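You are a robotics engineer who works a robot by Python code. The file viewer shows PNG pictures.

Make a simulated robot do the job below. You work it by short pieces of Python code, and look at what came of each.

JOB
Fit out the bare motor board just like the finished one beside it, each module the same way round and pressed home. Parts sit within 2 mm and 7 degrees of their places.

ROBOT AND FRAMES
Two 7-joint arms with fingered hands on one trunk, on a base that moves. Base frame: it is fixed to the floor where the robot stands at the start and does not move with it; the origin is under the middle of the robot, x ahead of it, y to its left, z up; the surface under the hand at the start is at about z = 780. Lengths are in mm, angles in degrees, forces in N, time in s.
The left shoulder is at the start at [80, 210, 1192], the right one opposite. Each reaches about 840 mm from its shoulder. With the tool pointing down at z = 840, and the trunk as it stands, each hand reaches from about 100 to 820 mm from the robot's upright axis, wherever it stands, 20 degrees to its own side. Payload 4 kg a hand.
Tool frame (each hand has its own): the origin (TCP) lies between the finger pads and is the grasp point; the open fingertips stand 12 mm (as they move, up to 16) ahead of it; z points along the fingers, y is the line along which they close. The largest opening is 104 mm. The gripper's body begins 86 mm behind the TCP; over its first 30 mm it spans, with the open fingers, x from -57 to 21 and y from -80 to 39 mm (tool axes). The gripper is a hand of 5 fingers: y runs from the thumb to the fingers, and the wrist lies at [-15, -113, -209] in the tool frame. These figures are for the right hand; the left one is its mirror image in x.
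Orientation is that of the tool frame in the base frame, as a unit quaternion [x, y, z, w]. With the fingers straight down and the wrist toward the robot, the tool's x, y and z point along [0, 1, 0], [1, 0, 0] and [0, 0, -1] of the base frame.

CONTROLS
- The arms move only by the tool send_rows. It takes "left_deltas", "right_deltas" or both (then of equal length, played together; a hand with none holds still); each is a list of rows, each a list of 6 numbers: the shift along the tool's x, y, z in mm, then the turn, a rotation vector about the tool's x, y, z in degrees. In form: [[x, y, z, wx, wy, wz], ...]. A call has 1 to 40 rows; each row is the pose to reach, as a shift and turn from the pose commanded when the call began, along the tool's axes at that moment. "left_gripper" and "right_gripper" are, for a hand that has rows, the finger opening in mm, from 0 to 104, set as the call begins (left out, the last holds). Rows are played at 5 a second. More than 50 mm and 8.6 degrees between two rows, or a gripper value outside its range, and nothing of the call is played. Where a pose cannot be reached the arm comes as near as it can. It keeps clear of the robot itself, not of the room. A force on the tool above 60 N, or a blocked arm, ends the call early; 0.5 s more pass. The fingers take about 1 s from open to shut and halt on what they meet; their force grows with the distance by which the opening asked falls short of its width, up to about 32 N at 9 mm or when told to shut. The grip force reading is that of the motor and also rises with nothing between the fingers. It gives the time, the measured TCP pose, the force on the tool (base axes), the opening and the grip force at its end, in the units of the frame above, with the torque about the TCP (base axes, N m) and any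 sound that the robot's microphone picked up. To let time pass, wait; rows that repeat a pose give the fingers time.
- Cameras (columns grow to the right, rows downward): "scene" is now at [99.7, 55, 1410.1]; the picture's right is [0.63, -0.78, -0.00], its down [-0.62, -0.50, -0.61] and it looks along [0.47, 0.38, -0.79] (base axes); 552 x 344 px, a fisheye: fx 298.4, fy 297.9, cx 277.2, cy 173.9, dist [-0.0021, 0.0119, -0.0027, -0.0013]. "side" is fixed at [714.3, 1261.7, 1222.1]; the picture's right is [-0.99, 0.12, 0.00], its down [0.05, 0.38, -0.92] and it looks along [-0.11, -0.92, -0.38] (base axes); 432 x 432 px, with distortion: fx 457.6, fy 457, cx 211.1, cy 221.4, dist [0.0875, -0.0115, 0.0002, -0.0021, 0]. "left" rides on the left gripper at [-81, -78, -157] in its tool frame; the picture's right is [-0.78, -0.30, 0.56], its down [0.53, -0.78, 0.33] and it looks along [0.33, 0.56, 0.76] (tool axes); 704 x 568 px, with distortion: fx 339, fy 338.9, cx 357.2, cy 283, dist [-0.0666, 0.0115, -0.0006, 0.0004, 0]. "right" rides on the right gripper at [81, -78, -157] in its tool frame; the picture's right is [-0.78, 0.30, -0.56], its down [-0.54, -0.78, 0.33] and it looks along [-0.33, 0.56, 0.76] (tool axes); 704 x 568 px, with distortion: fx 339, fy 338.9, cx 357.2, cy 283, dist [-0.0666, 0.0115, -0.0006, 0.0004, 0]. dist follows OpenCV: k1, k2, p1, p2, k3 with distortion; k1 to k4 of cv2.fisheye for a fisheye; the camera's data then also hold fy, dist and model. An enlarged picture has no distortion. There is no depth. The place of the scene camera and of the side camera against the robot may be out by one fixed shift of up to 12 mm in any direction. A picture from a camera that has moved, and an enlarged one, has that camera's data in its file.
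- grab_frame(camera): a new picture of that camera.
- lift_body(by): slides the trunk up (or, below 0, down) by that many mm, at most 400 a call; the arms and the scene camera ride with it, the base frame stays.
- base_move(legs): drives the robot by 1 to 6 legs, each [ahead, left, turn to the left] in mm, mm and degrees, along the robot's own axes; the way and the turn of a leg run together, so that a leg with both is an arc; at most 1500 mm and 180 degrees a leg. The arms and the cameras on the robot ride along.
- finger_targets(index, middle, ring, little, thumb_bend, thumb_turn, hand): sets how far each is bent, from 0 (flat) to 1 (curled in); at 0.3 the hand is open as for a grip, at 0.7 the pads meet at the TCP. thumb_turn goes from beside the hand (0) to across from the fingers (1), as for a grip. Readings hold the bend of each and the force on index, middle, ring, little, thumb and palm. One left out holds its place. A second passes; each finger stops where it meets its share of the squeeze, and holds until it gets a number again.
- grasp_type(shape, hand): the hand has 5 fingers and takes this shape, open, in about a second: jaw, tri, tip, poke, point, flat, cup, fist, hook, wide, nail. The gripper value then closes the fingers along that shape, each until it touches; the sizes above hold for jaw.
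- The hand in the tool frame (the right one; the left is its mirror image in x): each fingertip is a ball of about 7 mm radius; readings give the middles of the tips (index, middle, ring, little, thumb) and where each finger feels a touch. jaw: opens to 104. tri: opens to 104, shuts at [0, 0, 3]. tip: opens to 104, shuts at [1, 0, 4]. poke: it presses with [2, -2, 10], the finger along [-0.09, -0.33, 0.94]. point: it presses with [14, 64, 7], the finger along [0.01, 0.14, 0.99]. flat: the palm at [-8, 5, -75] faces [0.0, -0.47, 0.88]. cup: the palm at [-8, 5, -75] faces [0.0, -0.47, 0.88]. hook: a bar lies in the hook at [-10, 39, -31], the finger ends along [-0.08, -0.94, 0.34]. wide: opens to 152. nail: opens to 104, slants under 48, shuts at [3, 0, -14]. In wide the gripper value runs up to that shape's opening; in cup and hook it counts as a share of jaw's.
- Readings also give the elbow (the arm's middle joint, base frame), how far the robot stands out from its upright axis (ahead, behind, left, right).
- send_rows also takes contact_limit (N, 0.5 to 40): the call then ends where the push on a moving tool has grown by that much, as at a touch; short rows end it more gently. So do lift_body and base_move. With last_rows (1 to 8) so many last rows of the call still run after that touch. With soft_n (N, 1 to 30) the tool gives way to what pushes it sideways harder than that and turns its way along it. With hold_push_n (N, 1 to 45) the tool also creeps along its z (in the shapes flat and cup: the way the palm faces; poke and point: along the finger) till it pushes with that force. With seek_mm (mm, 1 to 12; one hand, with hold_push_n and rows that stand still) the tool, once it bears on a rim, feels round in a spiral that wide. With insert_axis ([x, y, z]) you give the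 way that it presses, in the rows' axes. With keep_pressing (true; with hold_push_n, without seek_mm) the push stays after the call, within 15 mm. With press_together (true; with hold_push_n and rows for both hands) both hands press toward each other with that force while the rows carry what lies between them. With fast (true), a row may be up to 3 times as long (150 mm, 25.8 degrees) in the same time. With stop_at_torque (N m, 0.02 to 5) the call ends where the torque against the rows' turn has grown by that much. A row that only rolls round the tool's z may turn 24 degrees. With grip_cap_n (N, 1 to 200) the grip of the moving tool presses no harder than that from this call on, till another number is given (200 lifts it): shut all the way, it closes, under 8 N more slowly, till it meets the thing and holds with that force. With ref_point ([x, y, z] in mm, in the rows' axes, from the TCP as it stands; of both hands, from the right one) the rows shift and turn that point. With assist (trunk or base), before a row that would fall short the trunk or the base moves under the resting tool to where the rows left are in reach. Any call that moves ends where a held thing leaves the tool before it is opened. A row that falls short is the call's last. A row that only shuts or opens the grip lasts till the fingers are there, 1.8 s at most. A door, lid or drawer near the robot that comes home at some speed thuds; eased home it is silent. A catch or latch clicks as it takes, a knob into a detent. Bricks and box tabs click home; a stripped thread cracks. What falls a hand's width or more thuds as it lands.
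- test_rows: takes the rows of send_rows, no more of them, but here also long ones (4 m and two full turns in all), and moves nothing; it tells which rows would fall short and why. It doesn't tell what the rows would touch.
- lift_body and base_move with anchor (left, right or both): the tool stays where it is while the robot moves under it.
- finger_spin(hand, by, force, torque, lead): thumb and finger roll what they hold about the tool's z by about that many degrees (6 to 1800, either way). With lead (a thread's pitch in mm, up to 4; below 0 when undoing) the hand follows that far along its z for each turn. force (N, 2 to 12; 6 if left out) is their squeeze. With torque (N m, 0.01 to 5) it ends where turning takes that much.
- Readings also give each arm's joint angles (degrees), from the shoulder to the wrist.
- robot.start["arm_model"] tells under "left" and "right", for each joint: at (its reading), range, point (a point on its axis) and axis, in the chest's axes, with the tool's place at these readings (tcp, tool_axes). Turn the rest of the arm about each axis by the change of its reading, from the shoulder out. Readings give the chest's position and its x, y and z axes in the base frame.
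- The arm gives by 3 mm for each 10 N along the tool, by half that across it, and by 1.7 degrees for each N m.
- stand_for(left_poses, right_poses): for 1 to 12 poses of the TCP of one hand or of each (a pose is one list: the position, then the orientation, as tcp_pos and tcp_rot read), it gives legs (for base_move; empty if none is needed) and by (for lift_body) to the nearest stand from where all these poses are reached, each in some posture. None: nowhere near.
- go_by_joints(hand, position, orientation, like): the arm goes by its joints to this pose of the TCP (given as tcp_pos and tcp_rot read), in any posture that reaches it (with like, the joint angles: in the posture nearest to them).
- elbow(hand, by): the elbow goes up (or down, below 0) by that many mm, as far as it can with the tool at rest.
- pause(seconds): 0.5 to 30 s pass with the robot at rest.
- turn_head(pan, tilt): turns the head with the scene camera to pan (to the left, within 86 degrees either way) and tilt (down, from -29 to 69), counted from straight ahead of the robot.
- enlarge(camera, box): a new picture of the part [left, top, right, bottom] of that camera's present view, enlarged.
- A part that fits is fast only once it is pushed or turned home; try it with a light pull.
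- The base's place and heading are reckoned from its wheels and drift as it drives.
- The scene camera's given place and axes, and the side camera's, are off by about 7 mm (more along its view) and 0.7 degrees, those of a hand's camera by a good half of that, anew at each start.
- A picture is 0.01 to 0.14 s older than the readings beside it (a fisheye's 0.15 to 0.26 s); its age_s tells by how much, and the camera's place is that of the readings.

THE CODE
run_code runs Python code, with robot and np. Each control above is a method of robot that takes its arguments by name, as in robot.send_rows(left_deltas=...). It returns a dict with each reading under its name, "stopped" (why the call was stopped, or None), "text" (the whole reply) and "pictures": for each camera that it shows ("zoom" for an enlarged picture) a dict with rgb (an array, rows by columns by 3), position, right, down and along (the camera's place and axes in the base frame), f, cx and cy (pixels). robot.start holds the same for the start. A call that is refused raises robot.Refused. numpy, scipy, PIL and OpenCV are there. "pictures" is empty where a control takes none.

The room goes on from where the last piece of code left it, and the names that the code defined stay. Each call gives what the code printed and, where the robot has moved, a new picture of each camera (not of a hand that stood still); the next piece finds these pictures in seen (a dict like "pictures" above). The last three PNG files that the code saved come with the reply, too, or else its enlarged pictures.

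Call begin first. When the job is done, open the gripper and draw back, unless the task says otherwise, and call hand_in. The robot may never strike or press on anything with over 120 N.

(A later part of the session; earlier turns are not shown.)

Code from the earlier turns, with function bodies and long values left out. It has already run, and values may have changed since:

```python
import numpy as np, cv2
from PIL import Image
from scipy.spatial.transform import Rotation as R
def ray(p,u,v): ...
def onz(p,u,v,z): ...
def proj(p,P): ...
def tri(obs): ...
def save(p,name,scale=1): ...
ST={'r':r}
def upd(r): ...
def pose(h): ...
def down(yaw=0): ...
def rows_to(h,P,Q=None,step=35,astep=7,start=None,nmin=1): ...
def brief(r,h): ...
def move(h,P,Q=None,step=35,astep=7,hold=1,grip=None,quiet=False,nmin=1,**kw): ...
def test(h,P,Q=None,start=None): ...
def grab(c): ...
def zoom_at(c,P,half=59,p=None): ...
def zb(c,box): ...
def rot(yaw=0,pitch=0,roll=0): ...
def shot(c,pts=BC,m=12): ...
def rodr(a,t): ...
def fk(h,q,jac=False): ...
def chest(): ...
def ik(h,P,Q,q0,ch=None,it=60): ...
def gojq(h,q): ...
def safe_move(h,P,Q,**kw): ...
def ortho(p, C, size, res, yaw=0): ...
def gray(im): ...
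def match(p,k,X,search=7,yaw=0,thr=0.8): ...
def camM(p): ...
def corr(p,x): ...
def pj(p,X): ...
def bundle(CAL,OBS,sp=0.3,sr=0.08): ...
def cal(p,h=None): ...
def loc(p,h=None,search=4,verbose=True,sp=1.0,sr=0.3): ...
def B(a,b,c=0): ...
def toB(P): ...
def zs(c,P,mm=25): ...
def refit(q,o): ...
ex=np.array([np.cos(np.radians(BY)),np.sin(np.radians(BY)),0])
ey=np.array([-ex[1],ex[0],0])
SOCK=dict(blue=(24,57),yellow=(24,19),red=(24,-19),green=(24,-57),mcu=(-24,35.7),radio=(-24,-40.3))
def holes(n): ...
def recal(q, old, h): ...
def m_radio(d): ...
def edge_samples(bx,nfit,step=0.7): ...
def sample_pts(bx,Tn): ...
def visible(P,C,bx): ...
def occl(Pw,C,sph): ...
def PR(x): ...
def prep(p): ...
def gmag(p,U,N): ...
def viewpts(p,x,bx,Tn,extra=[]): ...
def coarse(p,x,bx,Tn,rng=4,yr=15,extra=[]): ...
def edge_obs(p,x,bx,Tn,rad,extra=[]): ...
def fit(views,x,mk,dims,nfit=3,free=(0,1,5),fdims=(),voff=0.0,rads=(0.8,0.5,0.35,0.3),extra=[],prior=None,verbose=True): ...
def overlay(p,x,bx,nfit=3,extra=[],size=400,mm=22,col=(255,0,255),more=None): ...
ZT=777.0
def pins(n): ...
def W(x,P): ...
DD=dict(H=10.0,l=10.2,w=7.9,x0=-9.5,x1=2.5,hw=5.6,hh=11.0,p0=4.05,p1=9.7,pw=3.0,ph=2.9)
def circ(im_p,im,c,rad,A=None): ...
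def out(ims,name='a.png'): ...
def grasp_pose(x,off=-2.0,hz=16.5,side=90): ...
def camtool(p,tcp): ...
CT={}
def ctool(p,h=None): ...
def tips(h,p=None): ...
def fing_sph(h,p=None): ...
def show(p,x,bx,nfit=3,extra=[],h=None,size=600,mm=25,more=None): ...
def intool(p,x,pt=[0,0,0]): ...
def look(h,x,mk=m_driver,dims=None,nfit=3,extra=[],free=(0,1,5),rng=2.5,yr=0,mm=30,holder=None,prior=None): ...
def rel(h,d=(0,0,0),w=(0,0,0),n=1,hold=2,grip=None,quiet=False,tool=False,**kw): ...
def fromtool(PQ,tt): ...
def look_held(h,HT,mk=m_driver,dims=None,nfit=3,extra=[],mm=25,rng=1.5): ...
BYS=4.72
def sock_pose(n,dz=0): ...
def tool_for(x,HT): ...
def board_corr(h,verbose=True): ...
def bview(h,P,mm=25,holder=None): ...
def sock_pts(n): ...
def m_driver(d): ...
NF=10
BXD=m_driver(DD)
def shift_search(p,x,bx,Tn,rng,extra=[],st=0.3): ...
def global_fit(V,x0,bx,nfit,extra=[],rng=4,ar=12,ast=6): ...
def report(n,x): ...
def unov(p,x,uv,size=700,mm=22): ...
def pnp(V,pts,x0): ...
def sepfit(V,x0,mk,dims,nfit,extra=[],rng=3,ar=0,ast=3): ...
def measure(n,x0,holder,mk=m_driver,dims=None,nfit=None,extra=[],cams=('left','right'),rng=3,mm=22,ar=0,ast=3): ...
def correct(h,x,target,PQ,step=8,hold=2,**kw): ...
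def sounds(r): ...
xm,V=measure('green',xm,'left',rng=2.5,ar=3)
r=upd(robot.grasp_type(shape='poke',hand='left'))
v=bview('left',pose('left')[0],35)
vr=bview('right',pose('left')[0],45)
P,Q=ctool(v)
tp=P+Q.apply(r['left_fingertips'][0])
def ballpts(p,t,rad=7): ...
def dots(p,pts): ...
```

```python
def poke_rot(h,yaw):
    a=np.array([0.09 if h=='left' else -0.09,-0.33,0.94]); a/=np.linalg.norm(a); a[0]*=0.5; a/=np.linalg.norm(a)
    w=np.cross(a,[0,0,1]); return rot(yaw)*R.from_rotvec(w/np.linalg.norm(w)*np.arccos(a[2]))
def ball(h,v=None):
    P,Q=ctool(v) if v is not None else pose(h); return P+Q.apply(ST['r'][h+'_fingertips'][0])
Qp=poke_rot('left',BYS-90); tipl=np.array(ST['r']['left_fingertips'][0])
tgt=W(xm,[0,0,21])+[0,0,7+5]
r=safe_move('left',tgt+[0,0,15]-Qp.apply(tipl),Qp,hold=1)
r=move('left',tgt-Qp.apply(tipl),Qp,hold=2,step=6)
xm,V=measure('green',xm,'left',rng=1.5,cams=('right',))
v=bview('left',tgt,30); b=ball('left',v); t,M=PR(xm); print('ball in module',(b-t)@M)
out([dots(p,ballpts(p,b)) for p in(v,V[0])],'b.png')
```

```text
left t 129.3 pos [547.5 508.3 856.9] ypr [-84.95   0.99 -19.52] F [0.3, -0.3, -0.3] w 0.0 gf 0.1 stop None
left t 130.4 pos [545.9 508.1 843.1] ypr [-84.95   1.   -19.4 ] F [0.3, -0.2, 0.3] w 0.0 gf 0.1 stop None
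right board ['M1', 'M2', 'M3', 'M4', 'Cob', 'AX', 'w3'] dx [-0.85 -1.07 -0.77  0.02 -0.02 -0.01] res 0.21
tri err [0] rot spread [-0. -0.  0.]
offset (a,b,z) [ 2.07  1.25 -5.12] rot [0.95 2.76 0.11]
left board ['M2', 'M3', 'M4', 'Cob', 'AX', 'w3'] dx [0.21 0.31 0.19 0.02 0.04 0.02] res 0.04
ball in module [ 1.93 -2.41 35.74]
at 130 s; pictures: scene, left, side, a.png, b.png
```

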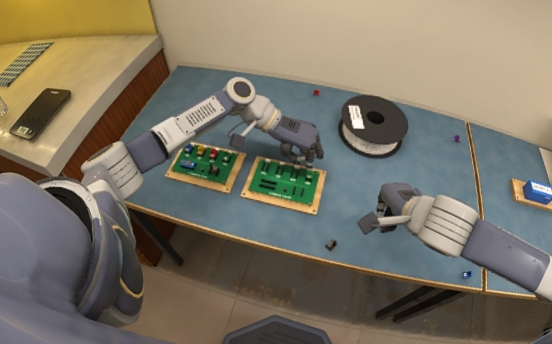

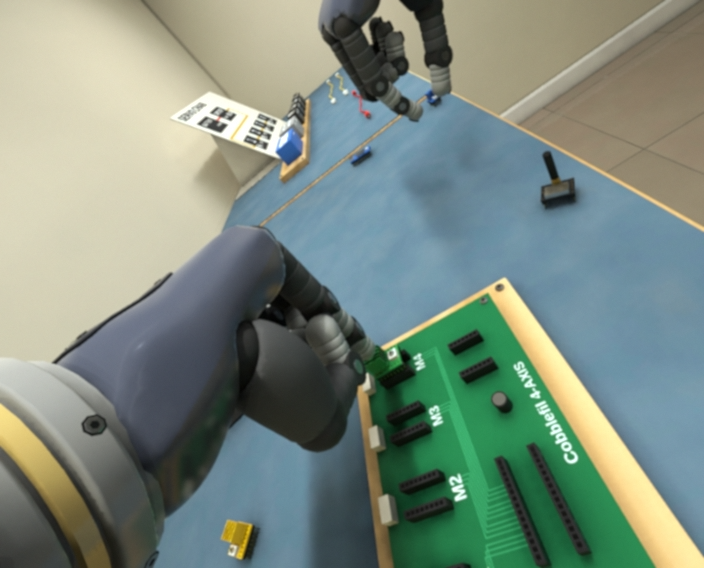

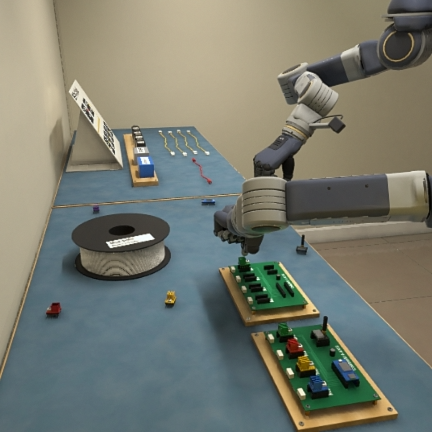

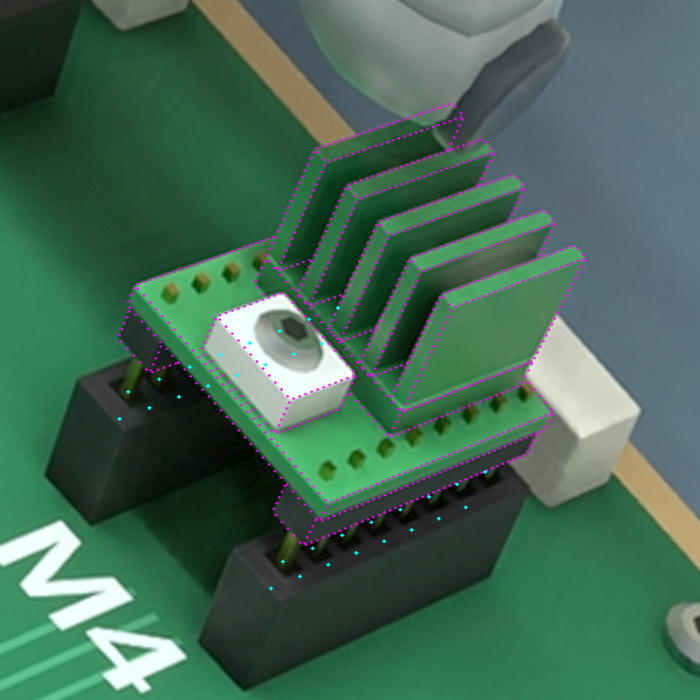

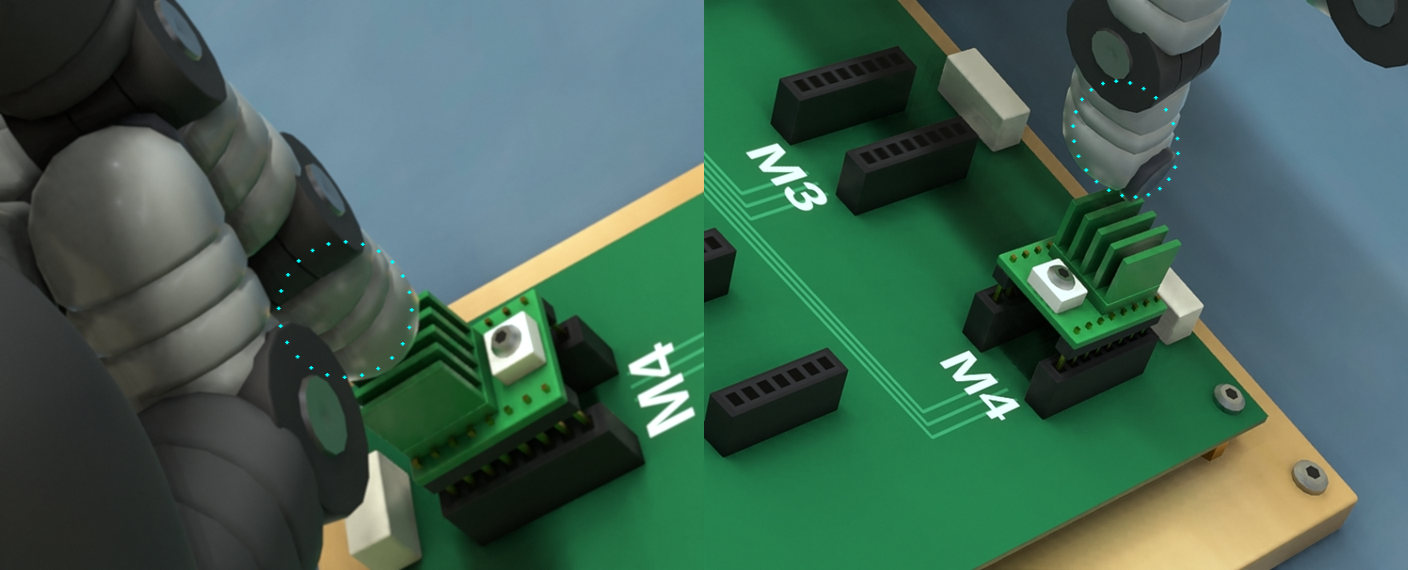

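```python
b2,e=tri([(v,*pj(v,b)[0]),(V[0],*(pj(V[0],b)[0]+[-8,-2]))]); print(b2-b,e)
P,Q=ctool(v); dl=Q.inv().apply(b2-b); print(dl)
CT['left']=(CT['left'][0]-dl*0.8,CT['left'][1])
b=ball('left',v); d=toB(b)-np.r_[SOCK['green'],0]; print('ball rel socket',d)
r=rel('left',-(d[0]-0.5)*ex-d[1]*ey+[0,0,-3],hold=2)
r=rel('left',[0,0,-14],n=10,hold=0,contact_limit=6); print(sounds(r),r.get('left_touch'))
r=upd(robot.pause(seconds=0.5)); print(r['left_mean force'],r['left_fingertips'][0],r['left_touch'])
xm,V=measure('green',sock_pose('green',-3.2),'left',rng=2,ar=3)
b=ball('left',V[0]); t,M=PR(xm); print('ball in module',(b-t)@M)
```

```text
[-0.62  0.52  0.21] [0.4210937648080976, 0.42109376480803823]
[-0.59 -0.47 -0.35]
ball rel socket [ 1.35  3.37 30.87]
left t 131.1 pos [545.6 502.8 839.4] ypr [-84.93   1.11 -19.29] F [0.0, -0.3, 0.2] w 0.0 gf 0.0 stop None
left t 133.0 pos [547.5 502.  834. ] ypr [-84.9    1.21 -19.66] F [-0.6, -0.4, 1.9] w 0.0 gf 0.0 stop stopped in row 7 (left hand): the force on the tool changed by as much as was asked; the commanded pose now lies on the row's line, as far along as the tool got
[] [[-2.8, 0.1, 8.7], None, None, None, None]
[0.2, -0.29, 2.09] [-2.0, 0.6, 3.1] [[-2.8, 1.0, 10.2], None, None, None, None]
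left board ['M2', 'M3', 'M4', 'Cob', 'AX', 'w3'] dx [-0.43  0.39 -0.31 -0.07  0.01 -0.06] res 0.07
right board ['M1', 'M2', 'M3', 'M4', 'Cob', 'AX', 'w3'] dx [-0.87 -1.04 -0.75  0.01 -0.02 -0.01] res 0.16
tri err [0.01 0.01] rot spread [-0.53 -0.36  0.07]
offset (a,b,z) [-0.25 -0.1  -3.09] rot [4.01 3.32 0.35]
ball in module [ 1.11 -0.99 26.65]
at 134 s; pictures: scene, left, side, a.png
```

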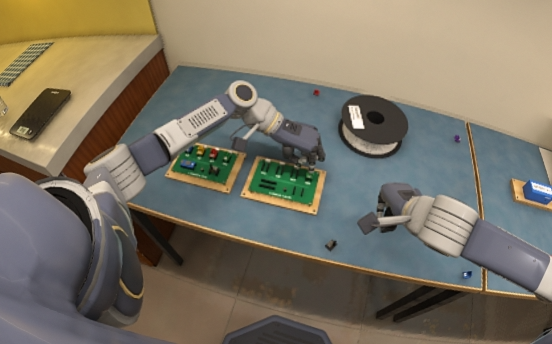

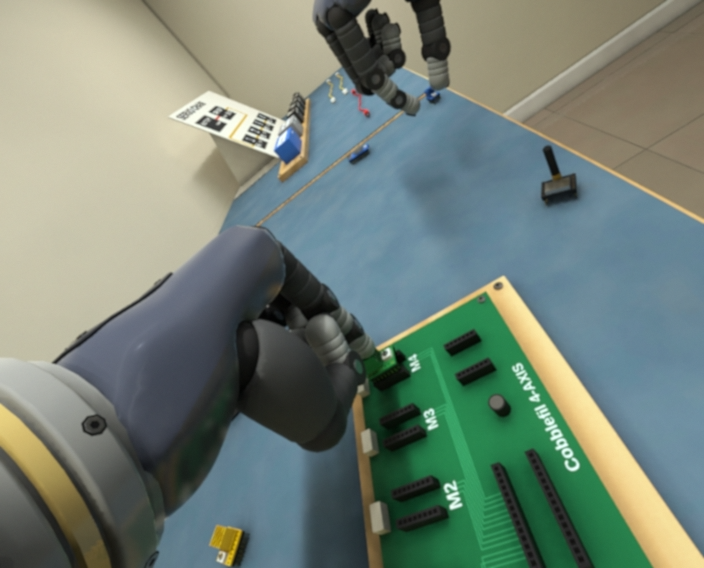

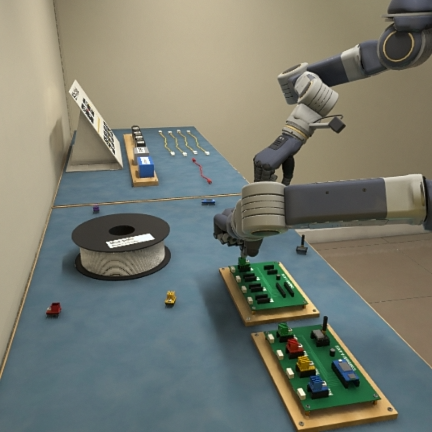

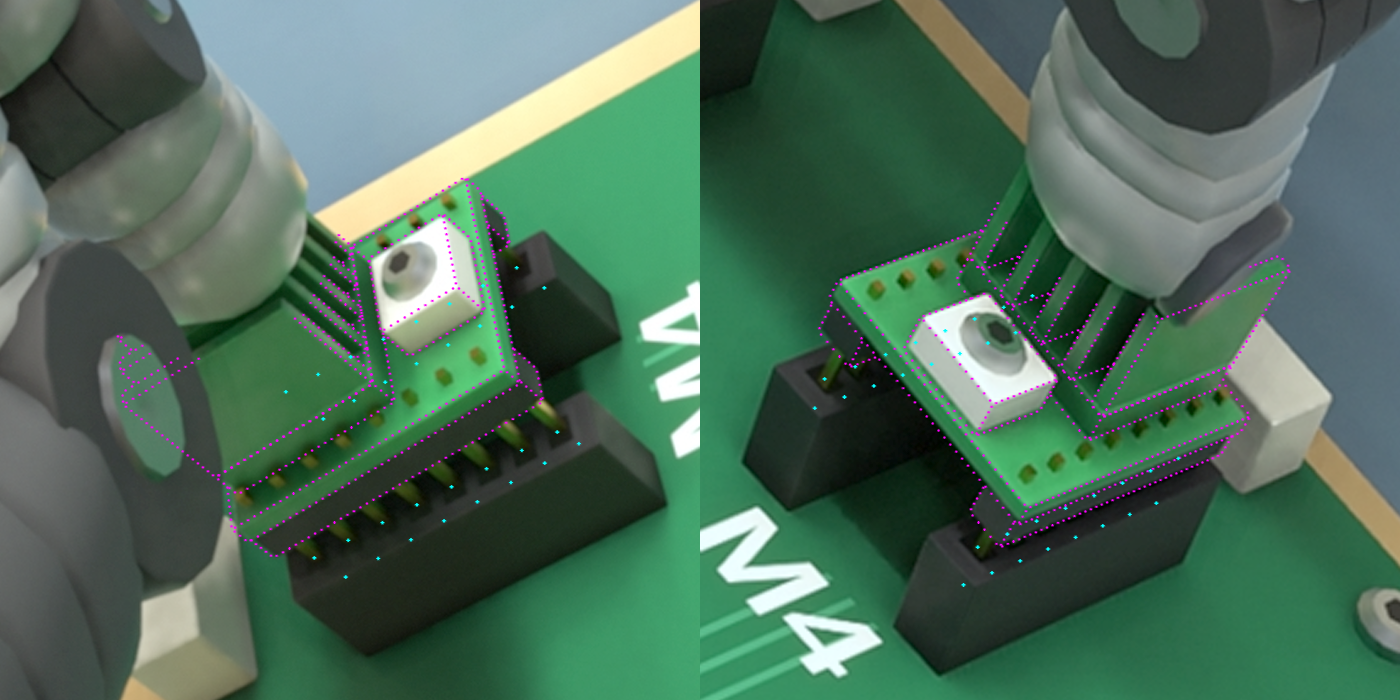

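```python
def press_steps(h,fmax,step=2.5,nmax=10):
    tot=0
    for i in range(nmax):
        r=rel(h,[0,0,-step],n=1,hold=3,quiet=True); f=np.array(r[h+'_mean force']); tot+=step
        print(round(tot,1),r[h+'_tcp_pos'],f,r[h+'_fingertips'][0],r[h+'_touch'][0] if h+'_touch' in r else None,sounds(r),r['stopped'])
        if f[2]>fmax or r['stopped'] or np.hypot(f[0],f[1])>6: break
    return tot
tot=press_steps('left',12)
xm,V=measure('green',sock_pose('green',-5),'left',rng=2.5,ar=4,ast=4)
b=ball('left',V[0]); t,M=PR(xm); print('ball in module',(b-t)@M)
```

```text
2.5 [547.0, 502.6, 834.2] [-0.04 -0.69  5.84] [-2.0, 0.6, 3.1] [-2.0, 4.0, 9.5] [] None
5.0 [546.9, 502.8, 834.8] [-0.2  -1.31  8.84] [-2.0, 0.6, 3.1] [-2.7, 2.2, 9.5] [] None
7.5 [546.7, 502.3, 834.5] [-0.43 -1.65 11.94] [-2.0, 0.6, 3.1] [-3.1, 2.1, 9.5] [] None
10.0 [546.5, 501.7, 831.9] [-0.48 -1.29 15.02] [-2.9, -1.2, 1.6] [-3.5, -0.4, 8.9] ['heard: snap'] None
left board ['M2', 'M3', 'M4', 'Cob', 'AX', 'w3'] dx [-0.69 -0.19 -0.73 -0.07 -0.   -0.01] res 0.05
right board ['M1', 'M2', 'M3', 'M4', 'Cob', 'AX', 'w3'] dx [ 0.34 -0.83 -0.18 -0.01 -0.01  0.08] res 0.21
tri err [0.07 0.07] rot spread [-0.21 -0.04  0.02]
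offset (a,b,z) [-0.18  0.13 -6.12] rot [ 2.32 -0.25 -0.05]
ball in module [ 0.96 -0.76 26.83]
at 138 s; pictures: scene, left, side, a.png
```

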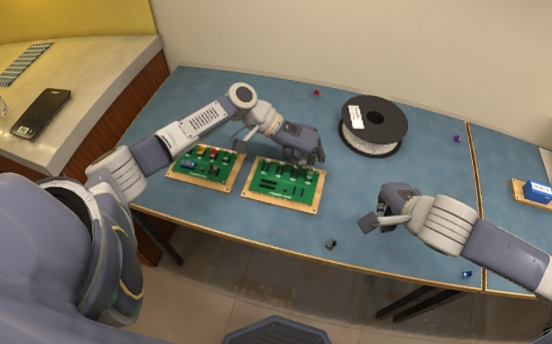

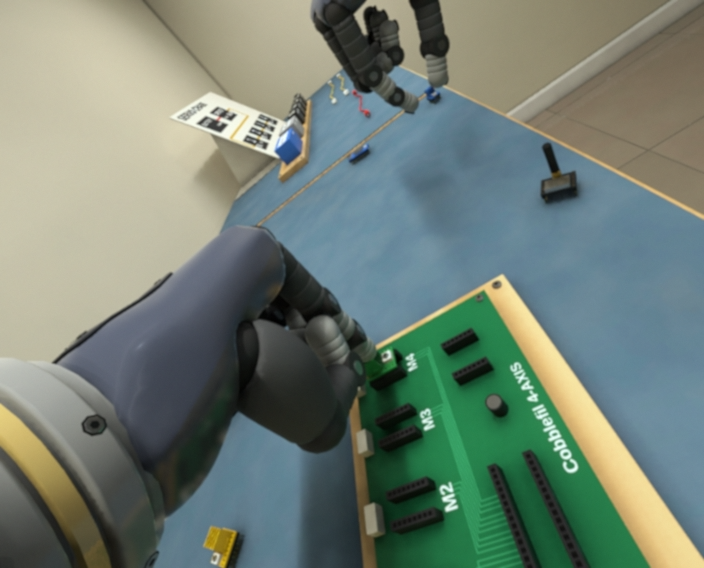

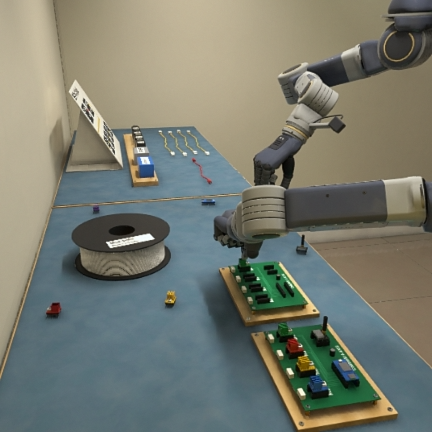

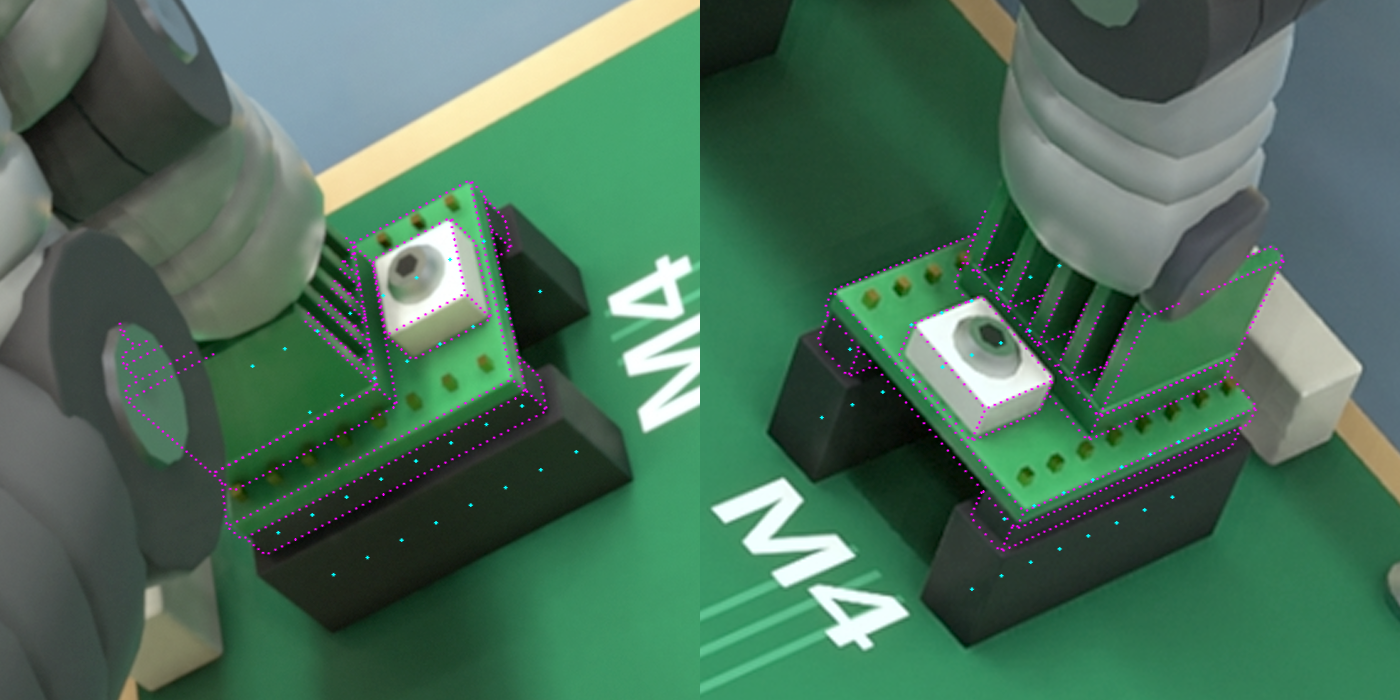

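```python
r=rel('left',[0,0,15],n=4,hold=0); print(sounds(r))
r=rel('left',[0,0,25],n=2,hold=2)
xm,V=measure('green',sock_pose('green',-6),'left',rng=2,ar=0)
r=safe_move('left',[600,600,900],rot(-60)); r=upd(robot.grasp_type(shape='tip',hand='left'))
r=safe_move('left',[690,640,880],rot(-10),hold=2,grip=26)
Y1=zs('left',[690,575,790],25); R1=zs('left',[885,585,790],25)
out([Y1['rgb'],R1['rgb']],'b.png')
```

```text
left t 139.2 pos [547.  501.5 841.2] ypr [-84.93   1.1  -19.52] F [0.1, 0.5, 0.7] w 0.0 gf 0.0 stop None
[]
left t 140.2 pos [546.6 501.8 865.5] ypr [-84.95   0.99 -19.52] F [0.1, 0.5, -1.4] w 0.0 gf 0.1 stop None
left board ['M2', 'M3', 'M4', 'Cob', 'AX', 'w2', 'w3'] dx [-1.03 -0.76 -0.93 -0.04  0.14 -0.05] res 0.16
right board ['M1', 'M2', 'M3', 'M4', 'Cob', 'AX', 'w3'] dx [ 0.35 -0.82 -0.2  -0.01 -0.01  0.07] res 0.22
tri err [0.11 0.11] rot spread [ 0.01  0.12 -0.1 ]
offset (a,b,z) [-0.31  0.07 -6.32] rot [0.95 0.6  0.08]
left t 141.5 pos [600.3 600.6 900.5] ypr [-59.98   0.16  -0.28] F [-0.5, -0.1, -0.4] w 0.0 gf 0.1 stop None
left t 144.7 pos [690.4 639.5 876.8] ypr [-10.07   0.05   0.41] F [-0.4, 0.3, 0.7] w 24.5 gf 0.1 stop None
at 145 s; pictures: scene, left, side, a.png, b.png
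```

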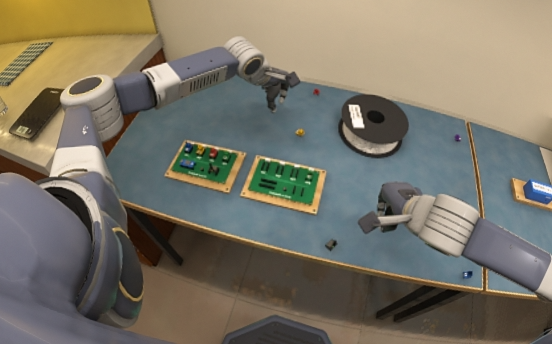

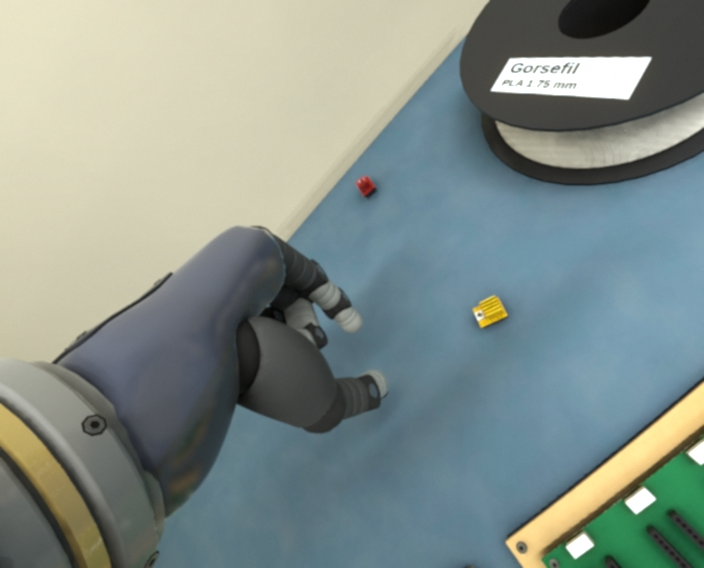

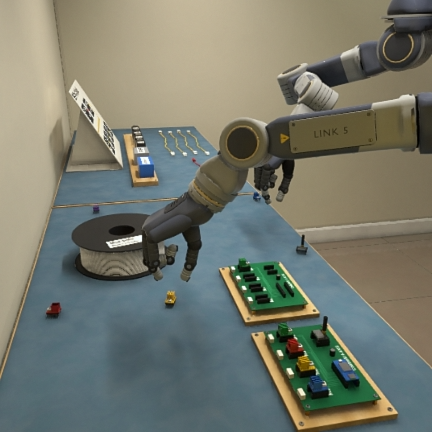

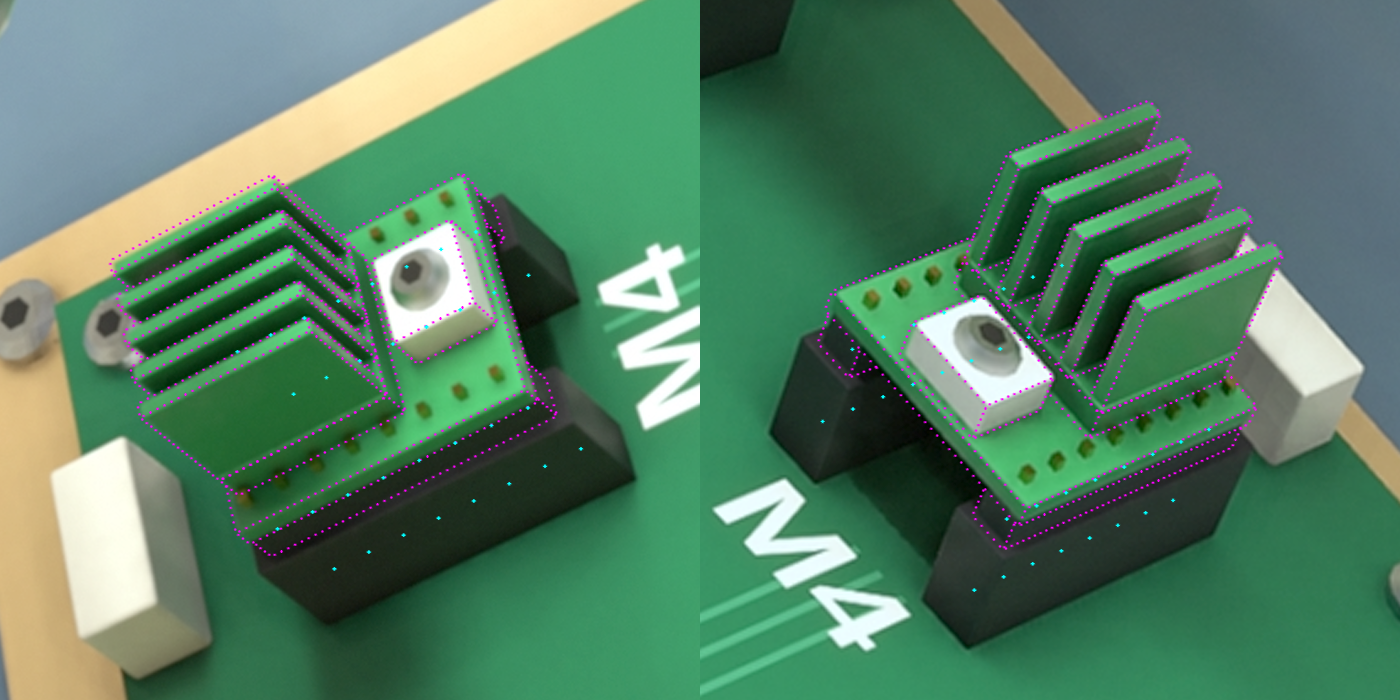

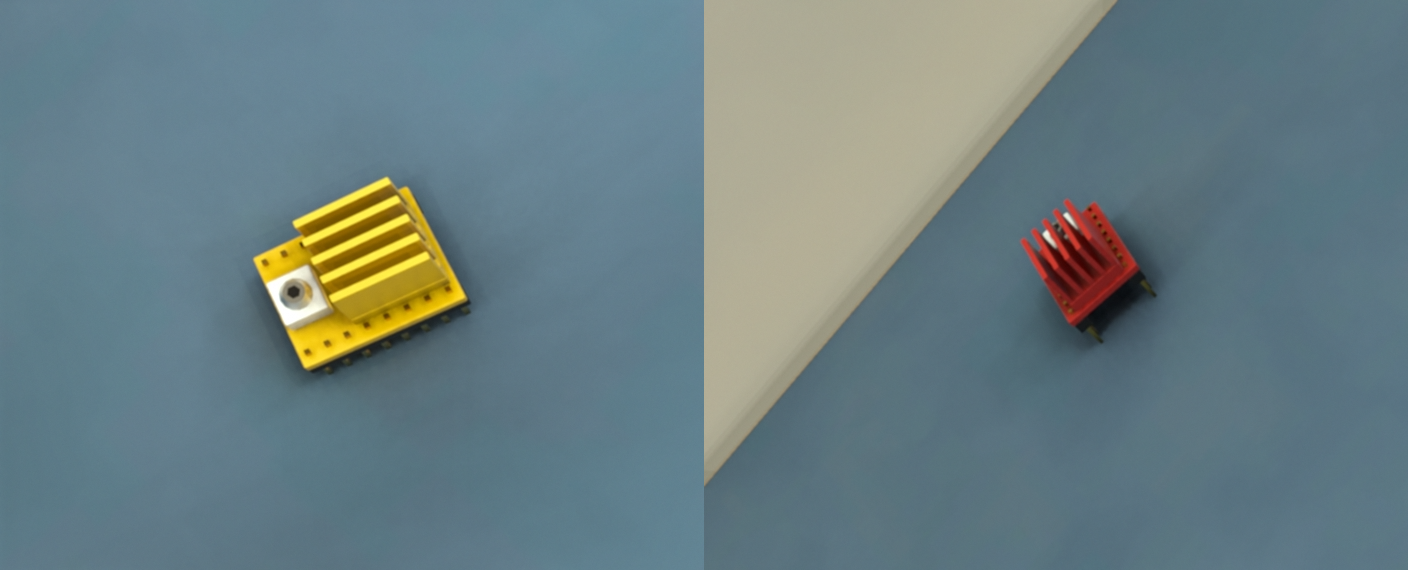

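```python
def table_fit(v,uv,yaw,mk=m_driver,dims=None,nfit=None,extra=[],yr=20,zc=12):
    dims=dims or DD; nfit=nfit or NF; bx=mk(dims)
    c=onz(v,*uv,ZT+zc); x=np.r_[c[:2],ZT,0,0,yaw]
    xc,s=coarse(v,x,bx,edge_samples(bx,nfit,1.2),4,yr,extra); x1,_,_=fit([v],xc,mk,dims,nfit=nfit,extra=extra); return x1
def yaw_of(v,a,b,z=ZT+10): d=onz(v,*b,z)-onz(v,*a,z); return np.degrees(np.arctan2(d[1],d[0]))
xy=table_fit(Y1,(358,275),yaw_of(Y1,(467,297),(305,367)))
xrd=table_fit(R1,(380,258),yaw_of(R1,(437,268),(391,203)))
out([show(Y1,xy,BXD,NF),show(R1,xrd,BXD,NF)])
print('spool',tri([(cal(seen['left'],'left'),603,15),(seen['scene'],375,117)]))
print('wall',onz(R1,0,487,ZT),onz(R1,413,0,ZT))
def reach(h,P,yaw,ch=None,pitch=0,roll=0):
    best=None
    for q0 in ([50,50,-75,90,60,-70,-20],[20,60,-70,50,20,-70,50],[0,60,-70,50,80,-70,-60]):
        q,e,mg,el=ik(h,P,rot(yaw,pitch,roll),q0,ch)
        if best is None or (e<1,mg)>(best[1]<1,best[2]): best=(q,e,mg,el)
        if e<1 and mg>20: break
    return best
c,A=chest()
for h,P,yaw in(('right',[690,575,797],xy[5]-90),('left',[690,575,797],xy[5]-90),('left',[885,585,797],xrd[5]-90),('left',[885,585,797],xrd[5]+90),('right',[885,585,797],xrd[5]+90),('left',[885,585,797],xrd[5])):
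    for dc in([0,0,0],[0,0,-120],[100,0,-120],[150,100,-120],[180,250,-120]):
        q,e,mg,el=reach(h,P,yaw,(c+dc,A)); print(h,P,round(yaw),dc,q.round(),round(e),round(mg),el.round())
```

```text
fit [691.22 573.85 777.     0.     0.    74.47] n [688] medres 0.05280000000000001
fit [889.54 578.8  777.     0.     0.    -6.68] n [761] medres 0.0368
spool (array([780.64, 378.29, 842.26]), [3.6480103929471963, 3.64801039294721])
wall [937.85 668.74 777.  ] [948.63 539.31 777.  ]
right [690, 575, 797] -16 [0, 0, 0] [-49.  79. -54.   2.  20. -49.  71.] 231 0 [ 315.  398. 1119.]
right [690, 575, 797] -16 [0, 0, -120] [-49.  90. -55.   2.  24. -57.  61.] 239 0 [ 320.  404. 1057.]
right [690, 575, 797] -16 [100, 0, -120] [-29.  74. -64.  41.  23. -88.  81.] 0 27 [469. 312. 977.]
right [690, 575, 797] -16 [150, 100, -120] [ -4.  80. -90.  78.  43. -93.  98.] 0 22 [ 557.  291. 1016.]
right [690, 575, 797] -16 [180, 250, -120] [ 26.  82. -98. 106.  43. -90.  99.] 0 25 [ 551.  292. 1030.]
left [690, 575, 797] -16 [0, 0, 0] [ 28.  53. -64.  56.  43. -51.   6.] 0 54 [ 307.  736. 1004.]
left [690, 575, 797] -16 [0, 0, -120] [ 31.  66. -65.  66.  50. -65.  11.] 0 50 [329. 763. 939.]
left [690, 575, 797] -16 [100, 0, -120] [ 47.  60. -74.  93.  46. -71.  23.] 0 44 [370. 810. 917.]
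left [690, 575, 797] -16 [150, 100, -120] [ 36.  62. -81. 102.  38. -77.  45.] 0 38 [458. 881. 927.]
left [690, 575, 797] -16 [180, 250, -120] [  7.  68. -82.  93.  35. -83.  66.] 0 32 [560. 915. 956.]
left [885, 585, 797] -97 [0, 0, 0] [ -23.   98.  -53.    2.   93.  -88. -158.] 818 0 [ 390.  510. 1222.]
left [885, 585, 797] -97 [0, 0, -120] [ -26.  107.  -59.    2.   88.  -93. -152.] 790 0 [ 378.  500. 1146.]
left [885, 585, 797] -97 [100, 0, -120] [ -17.  100.  -58.    2.   90.  -94. -137.] 547 0 [ 498.  539. 1113.]
left [885, 585, 797] -97 [150, 100, -120] [ -17.   95.  -54.    2.   91.  -89. -118.] 361 0 [ 550.  640. 1087.]
left [885, 585, 797] -97 [180, 250, -120] [ -28.   95.  -50.    2.   91.  -80. -105.] 341 0 [ 561.  733. 1084.]
left [885, 585, 797] 83 [0, 0, 0] [-34.  96. -50.   2.  18. -56.  94.] 672 0 [ 367.  456. 1206.]
left [885, 585, 797] 83 [0, 0, -120] [-33. 102. -54.   2.  17. -67.  90.] 578 0 [ 367.  464. 1123.]
left [885, 585, 797] 83 [100, 0, -120] [-27.  98. -49.   2.  13. -73.  94.] 407 0 [ 482.  487. 1097.]
left [885, 585, 797] 83 [150, 100, -120] [-34.  96. -47.   2.  11. -81. 103.] 348 0 [ 515.  553. 1089.]
left [885, 585, 797] 83 [180, 250, -120] [-51. 101. -46.   2.  12. -86. 112.] 431 0 [ 488.  638. 1114.]
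right [885, 585, 797] 83 [0, 0, 0] [ -37.  101.  -37.    2.   98.  -60. -124.] 805 0 [ 353.  361. 1234.]
right [885, 585, 797] 83 [0, 0, -120] [ -37.  106.  -43.    2.   92.  -65. -110.] 683 0 [ 352.  355. 1139.]
right [885, 585, 797] 83 [100, 0, -120] [ -40.  103.  -45.    2.   91.  -65. -101.] 589 0 [ 445.  369. 1125.]
right [885, 585, 797] 83 [150, 100, -120] [-28.  96. -47.   2.  89. -70. -93.] 358 0 [ 532.  419. 1086.]
right [885, 585, 797] 83 [180, 250, -120] [ -2.  83. -49.   2.  86. -79. -85.] 4 0 [ 588.  436. 1023.]
left [885, 585, 797] -7 [0, 0, 0] [-13.  86. -43.   2.  77. -29. -40.] 450 0 [ 403.  559. 1156.]
left [885, 585, 797] -7 [0, 0, -120] [-11.  93. -50.   2.  67. -40. -25.] 335 0 [ 406.  570. 1073.]
left [885, 585, 797] -7 [100, 0, -120] [ 13.  75. -57.  30.  50. -55.   6.] 0 28 [484. 689. 982.]
left [885, 585, 797] -7 [150, 100, -120] [ 11.  70. -62.  49.  40. -63.  27.] 0 47 [528. 780. 960.]
left [885, 585, 797] -7 [180, 250, -120] [ -9.  73. -61.  41.  33. -65.  42.] 0 39 [571. 832. 972.]
at 145 s; pictures: a.png
```

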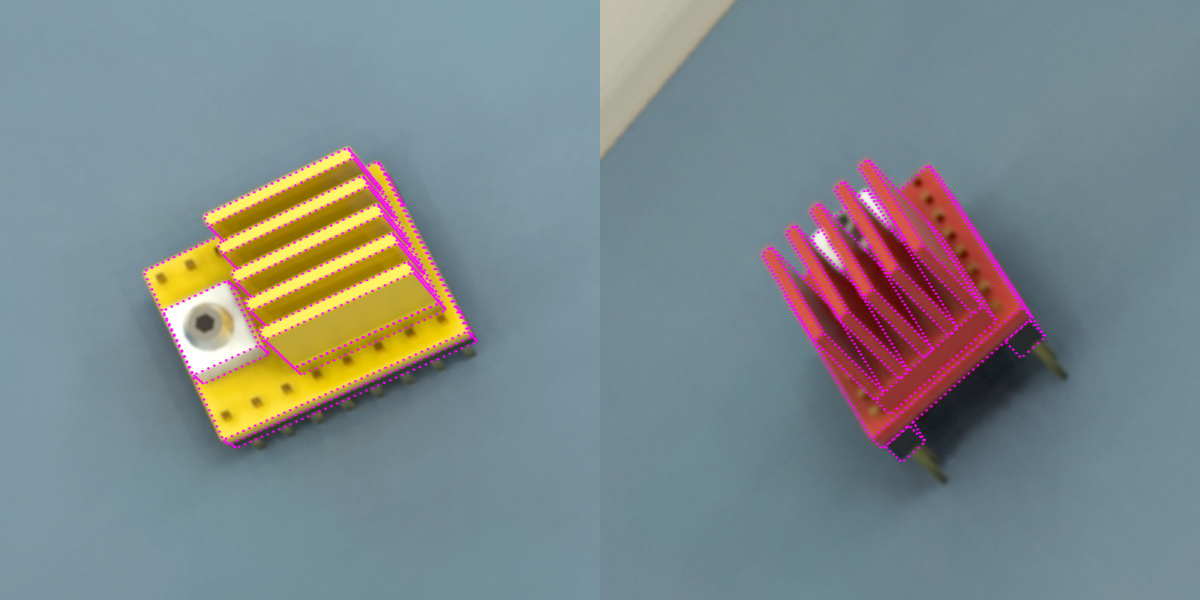

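```python
r=safe_move('left',[520,800,930],rot(-30))
MC=[];BL=[]
for P,Q in [([520,110,880],rot(0)),([560,-20,880],rot(20)),([620,10,880],rot(-20))]:
    r=safe_move('right',P,Q,hold=2)
    if r is None: continue
    print(r['right_joint angles'])
    MC.append(zs('right',[565,66,785],28)); BL.append(zs('right',[424,55,790],25))
Image.fromarray(np.vstack([np.hstack([x['rgb'] for x in L]) for L in (MC,BL)])).save('a.png')
```

```text
left t 146.8 pos [521.9 799.8 927.9] ypr [-29.9   -0.31  -0.08] F [0.8, 0.9, 0.3] w 24.5 gf 0.0 stop None
right t 148.8 pos [519.  111.7 877.6] ypr [0.4  0.24 0.08] F [0.7, -0.7, -0.4] w 16.6 gf 0.0 stop None
[73.3, 77.6, -104.8, 106.8, 46.5, -51.9, 48.4]
right t 150.3 pos [559.2 -23.9 881.6] ypr [19.63  0.07 -0.09] F [0.5, -0.9, -1.2] w 16.6 gf 0.0 stop None
[77.1, 80.2, -98.8, 76.9, 97.4, -44.5, -25.4]
right t 152.0 pos [620.3  13.  881.8] ypr [-20.11  -0.44   0.17] F [0.1, -1.2, 0.7] w 16.6 gf 0.1 stop None
[60.4, 88.0, -107.5, 80.1, 58.7, -46.9, 57.8]
Traceback (most recent call last):
  File "code52", line 8, in <module>
    MC.append(zs('right',[565,66,785],28)); BL.append(zs('right',[424,55,790],25))
                                                      ~~^^^^^^^^^^^^^^^^^^^^^^^^^
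  File "code18", line 9, in zs
    z=zb(c,b); z['hand']=c
  File "code6", line 2, in zb
    def zb(c,box): return robot.enlarge(camera=c,box=[int(x) for x in box])['pictures']['zoom']
                          ~~~~~~~~~~~~~^^^^^^^^^^^^^^^^^^^^^^^^^^^^^^^^^^^^
Refused: 664 is not a number from 0 to 568
at 152 s; pictures: scene, right, left, side, 401_zoom.png, 403_zoom.png, 407_zoom.png
```

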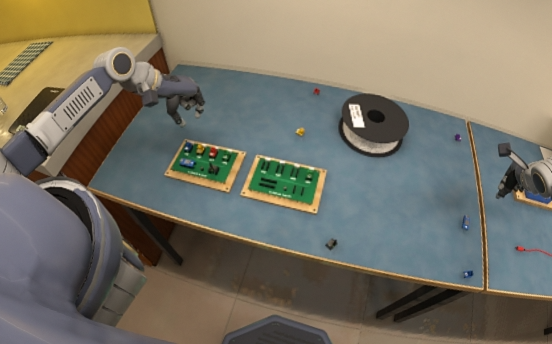

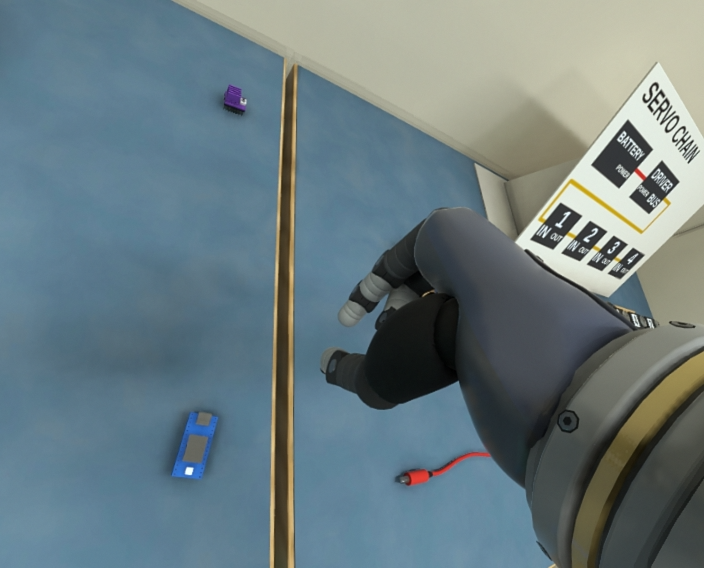

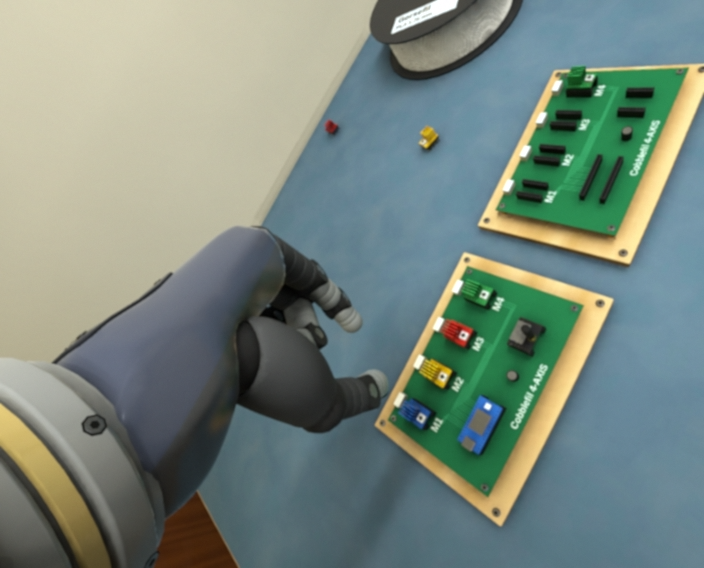

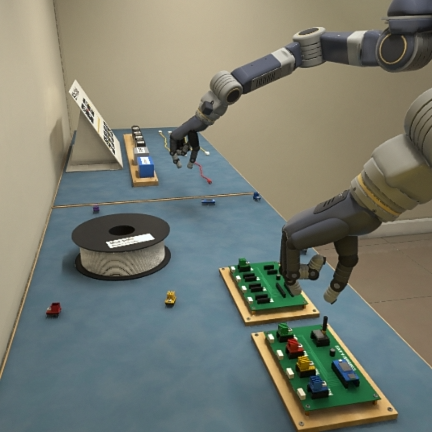

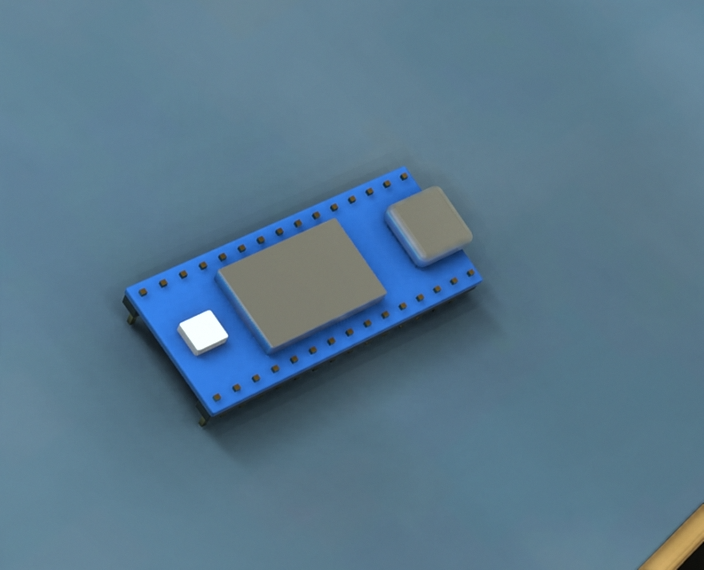

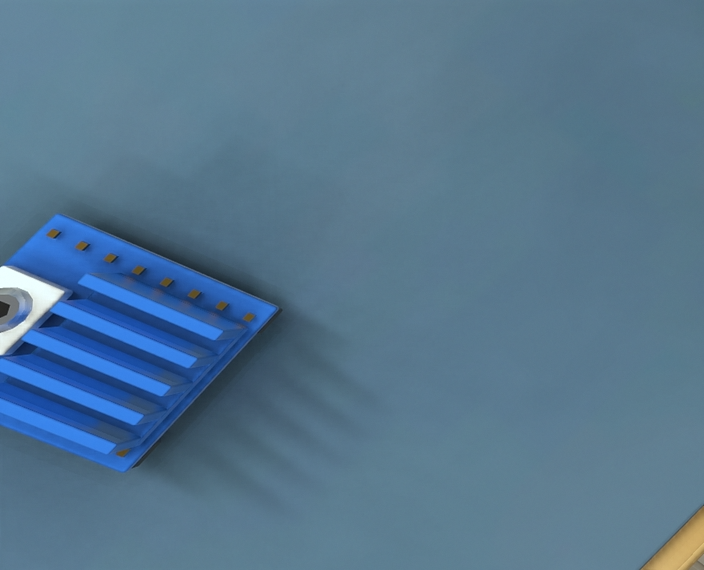

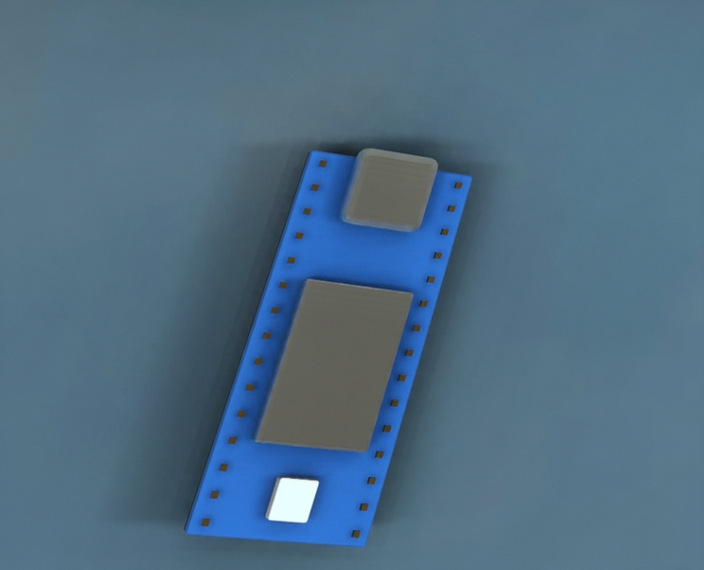

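```python
pm=dict(a=[(1,405,166),(2,312,151)],b=[(1,483,279),(2,473,176)],c=[(1,213,414),(2,364,546)],d=[(1,126,290),(2,185,531)],
 s1=[(1,336,219),(2,307,279)],s2=[(1,387,292),(2,413,293)],s3=[(1,272,347),(2,366,450)],s4=[(1,219,270),(2,256,441)],
 b1=[(1,211,310),(2,281,478)],b3=[(1,197,350),(2,308,522)],u1=[(1,438,186),(2,362,149)],u3=[(1,423,262),(2,415,232)])
TM={k:tri([(MC[i],u,w) for i,u,w in v]) for k,v in pm.items()}
c2=np.mean([TM[k][0] for k in 'abcd'],0); x2_=TM['a'][0]+TM['b'][0]-TM['c'][0]-TM['d'][0]; x2_[2]=0; x2_/=np.linalg.norm(x2_); y2=np.array([-x2_[1],x2_[0],0]); yw=np.degrees(np.arctan2(x2_[1],x2_[0])); print(c2,yw)
for k in TM: d=TM[k][0]-c2; print(k,np.array([d@x2_,d@y2,d[2]]),np.round(TM[k][1],2))
def m_mcu(d):
    H=d['H']; bx=[(-d['l'],d['l'],-d['w'],d['w'],H-1.6,H),(d['x0'],d['x1'],-d['hw'],d['hw'],H,H+d['hh']),(d['b0'],d['b1'],-d['bw'],d['bw'],H,H+d['bh'])]
    for s in(-1,1): bx.append((-19.05,19.05,s*7.62-1.27,s*7.62+1.27,H-4.1,H-1.6))
    return bx
DM=dict(H=10,l=19.05,w=9.1,x0=-10,x1=6,hw=6,hh=2.4,b0=-16.5,b1=-12.5,bw=2,bh=1.8); USB=[(12,20,-4.4,4.4,10,13.2)]
xmc=np.r_[c2[:2],ZT,0,0,yw]; MC2=[]
for p in MC:
    xc,s=coarse(p,xmc,m_mcu(DM),edge_samples(m_mcu(DM),3),3,2.5,USB); print(xc,s); MC2.append(dict(p,position=p['position']-(xc[:3]-xmc[:3])))
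xmc,DM,o2=fit(MC2,xmc,m_mcu,DM,nfit=3,fdims=['l','w','x0','x1','hw','hh','b0','b1','bw','bh'],extra=USB,rads=(1,.8,.5,.4,.3)); print({k:round(float(v),2) for k,v in DM.items()})
out([show(p,xmc,m_mcu(DM),5,USB,mm=26,size=560,more=W(xmc,np.vstack([pins('mcu'),pins('mcu')+[0,0,10.3]]))) for p in MC2])
```

```text
[558.52  68.4  791.94] -7.273267113964173
a [18.7   8.93  0.27] [0.09 0.09]
b [18.78 -8.93  0.27] [0.22 0.22]
c [-18.79  -8.95  -0.1 ] [0.24 0.24]
d [-18.68   8.95  -0.44] [0.21 0.21]
s1 [5.91 5.6  2.95] [0.1 0.1]
s2 [ 5.88 -5.59  3.25] [0.19 0.19]
s3 [-9.7  -5.55  3.22] [0.26 0.26]
s4 [-9.79  5.59  3.51] [0.16 0.16]
b1 [-12.96   1.85   2.56] [0.15 0.15]
b3 [-16.86  -1.95   2.73] [0.36 0.36]
u1 [19.66  4.18  2.77] [0. 0.]
u3 [12.06 -4.    2.95] [0.08 0.08]
[561.12  66.   777.     0.     0.    -7.27] 0.5905658000842026
[560.52  69.6  777.     0.     0.    -7.27] 1.0187346757695768
[558.52  67.4  777.     0.     0.    -7.27] 0.9595085328486832
fit [558.42  68.38 777.     0.     0.    -7.21] n [241, 405, 319] medres 0.044800000000000006
{'H': 10.0, 'l': 19.18, 'w': 9.19, 'x0': -10.07, 'x1': 6.07, 'hw': 5.84, 'hh': 2.9, 'b0': -17.11, 'b1': -13.19, 'bw': 1.97, 'bh': 2.41}
at 152 s; pictures: a.png
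```

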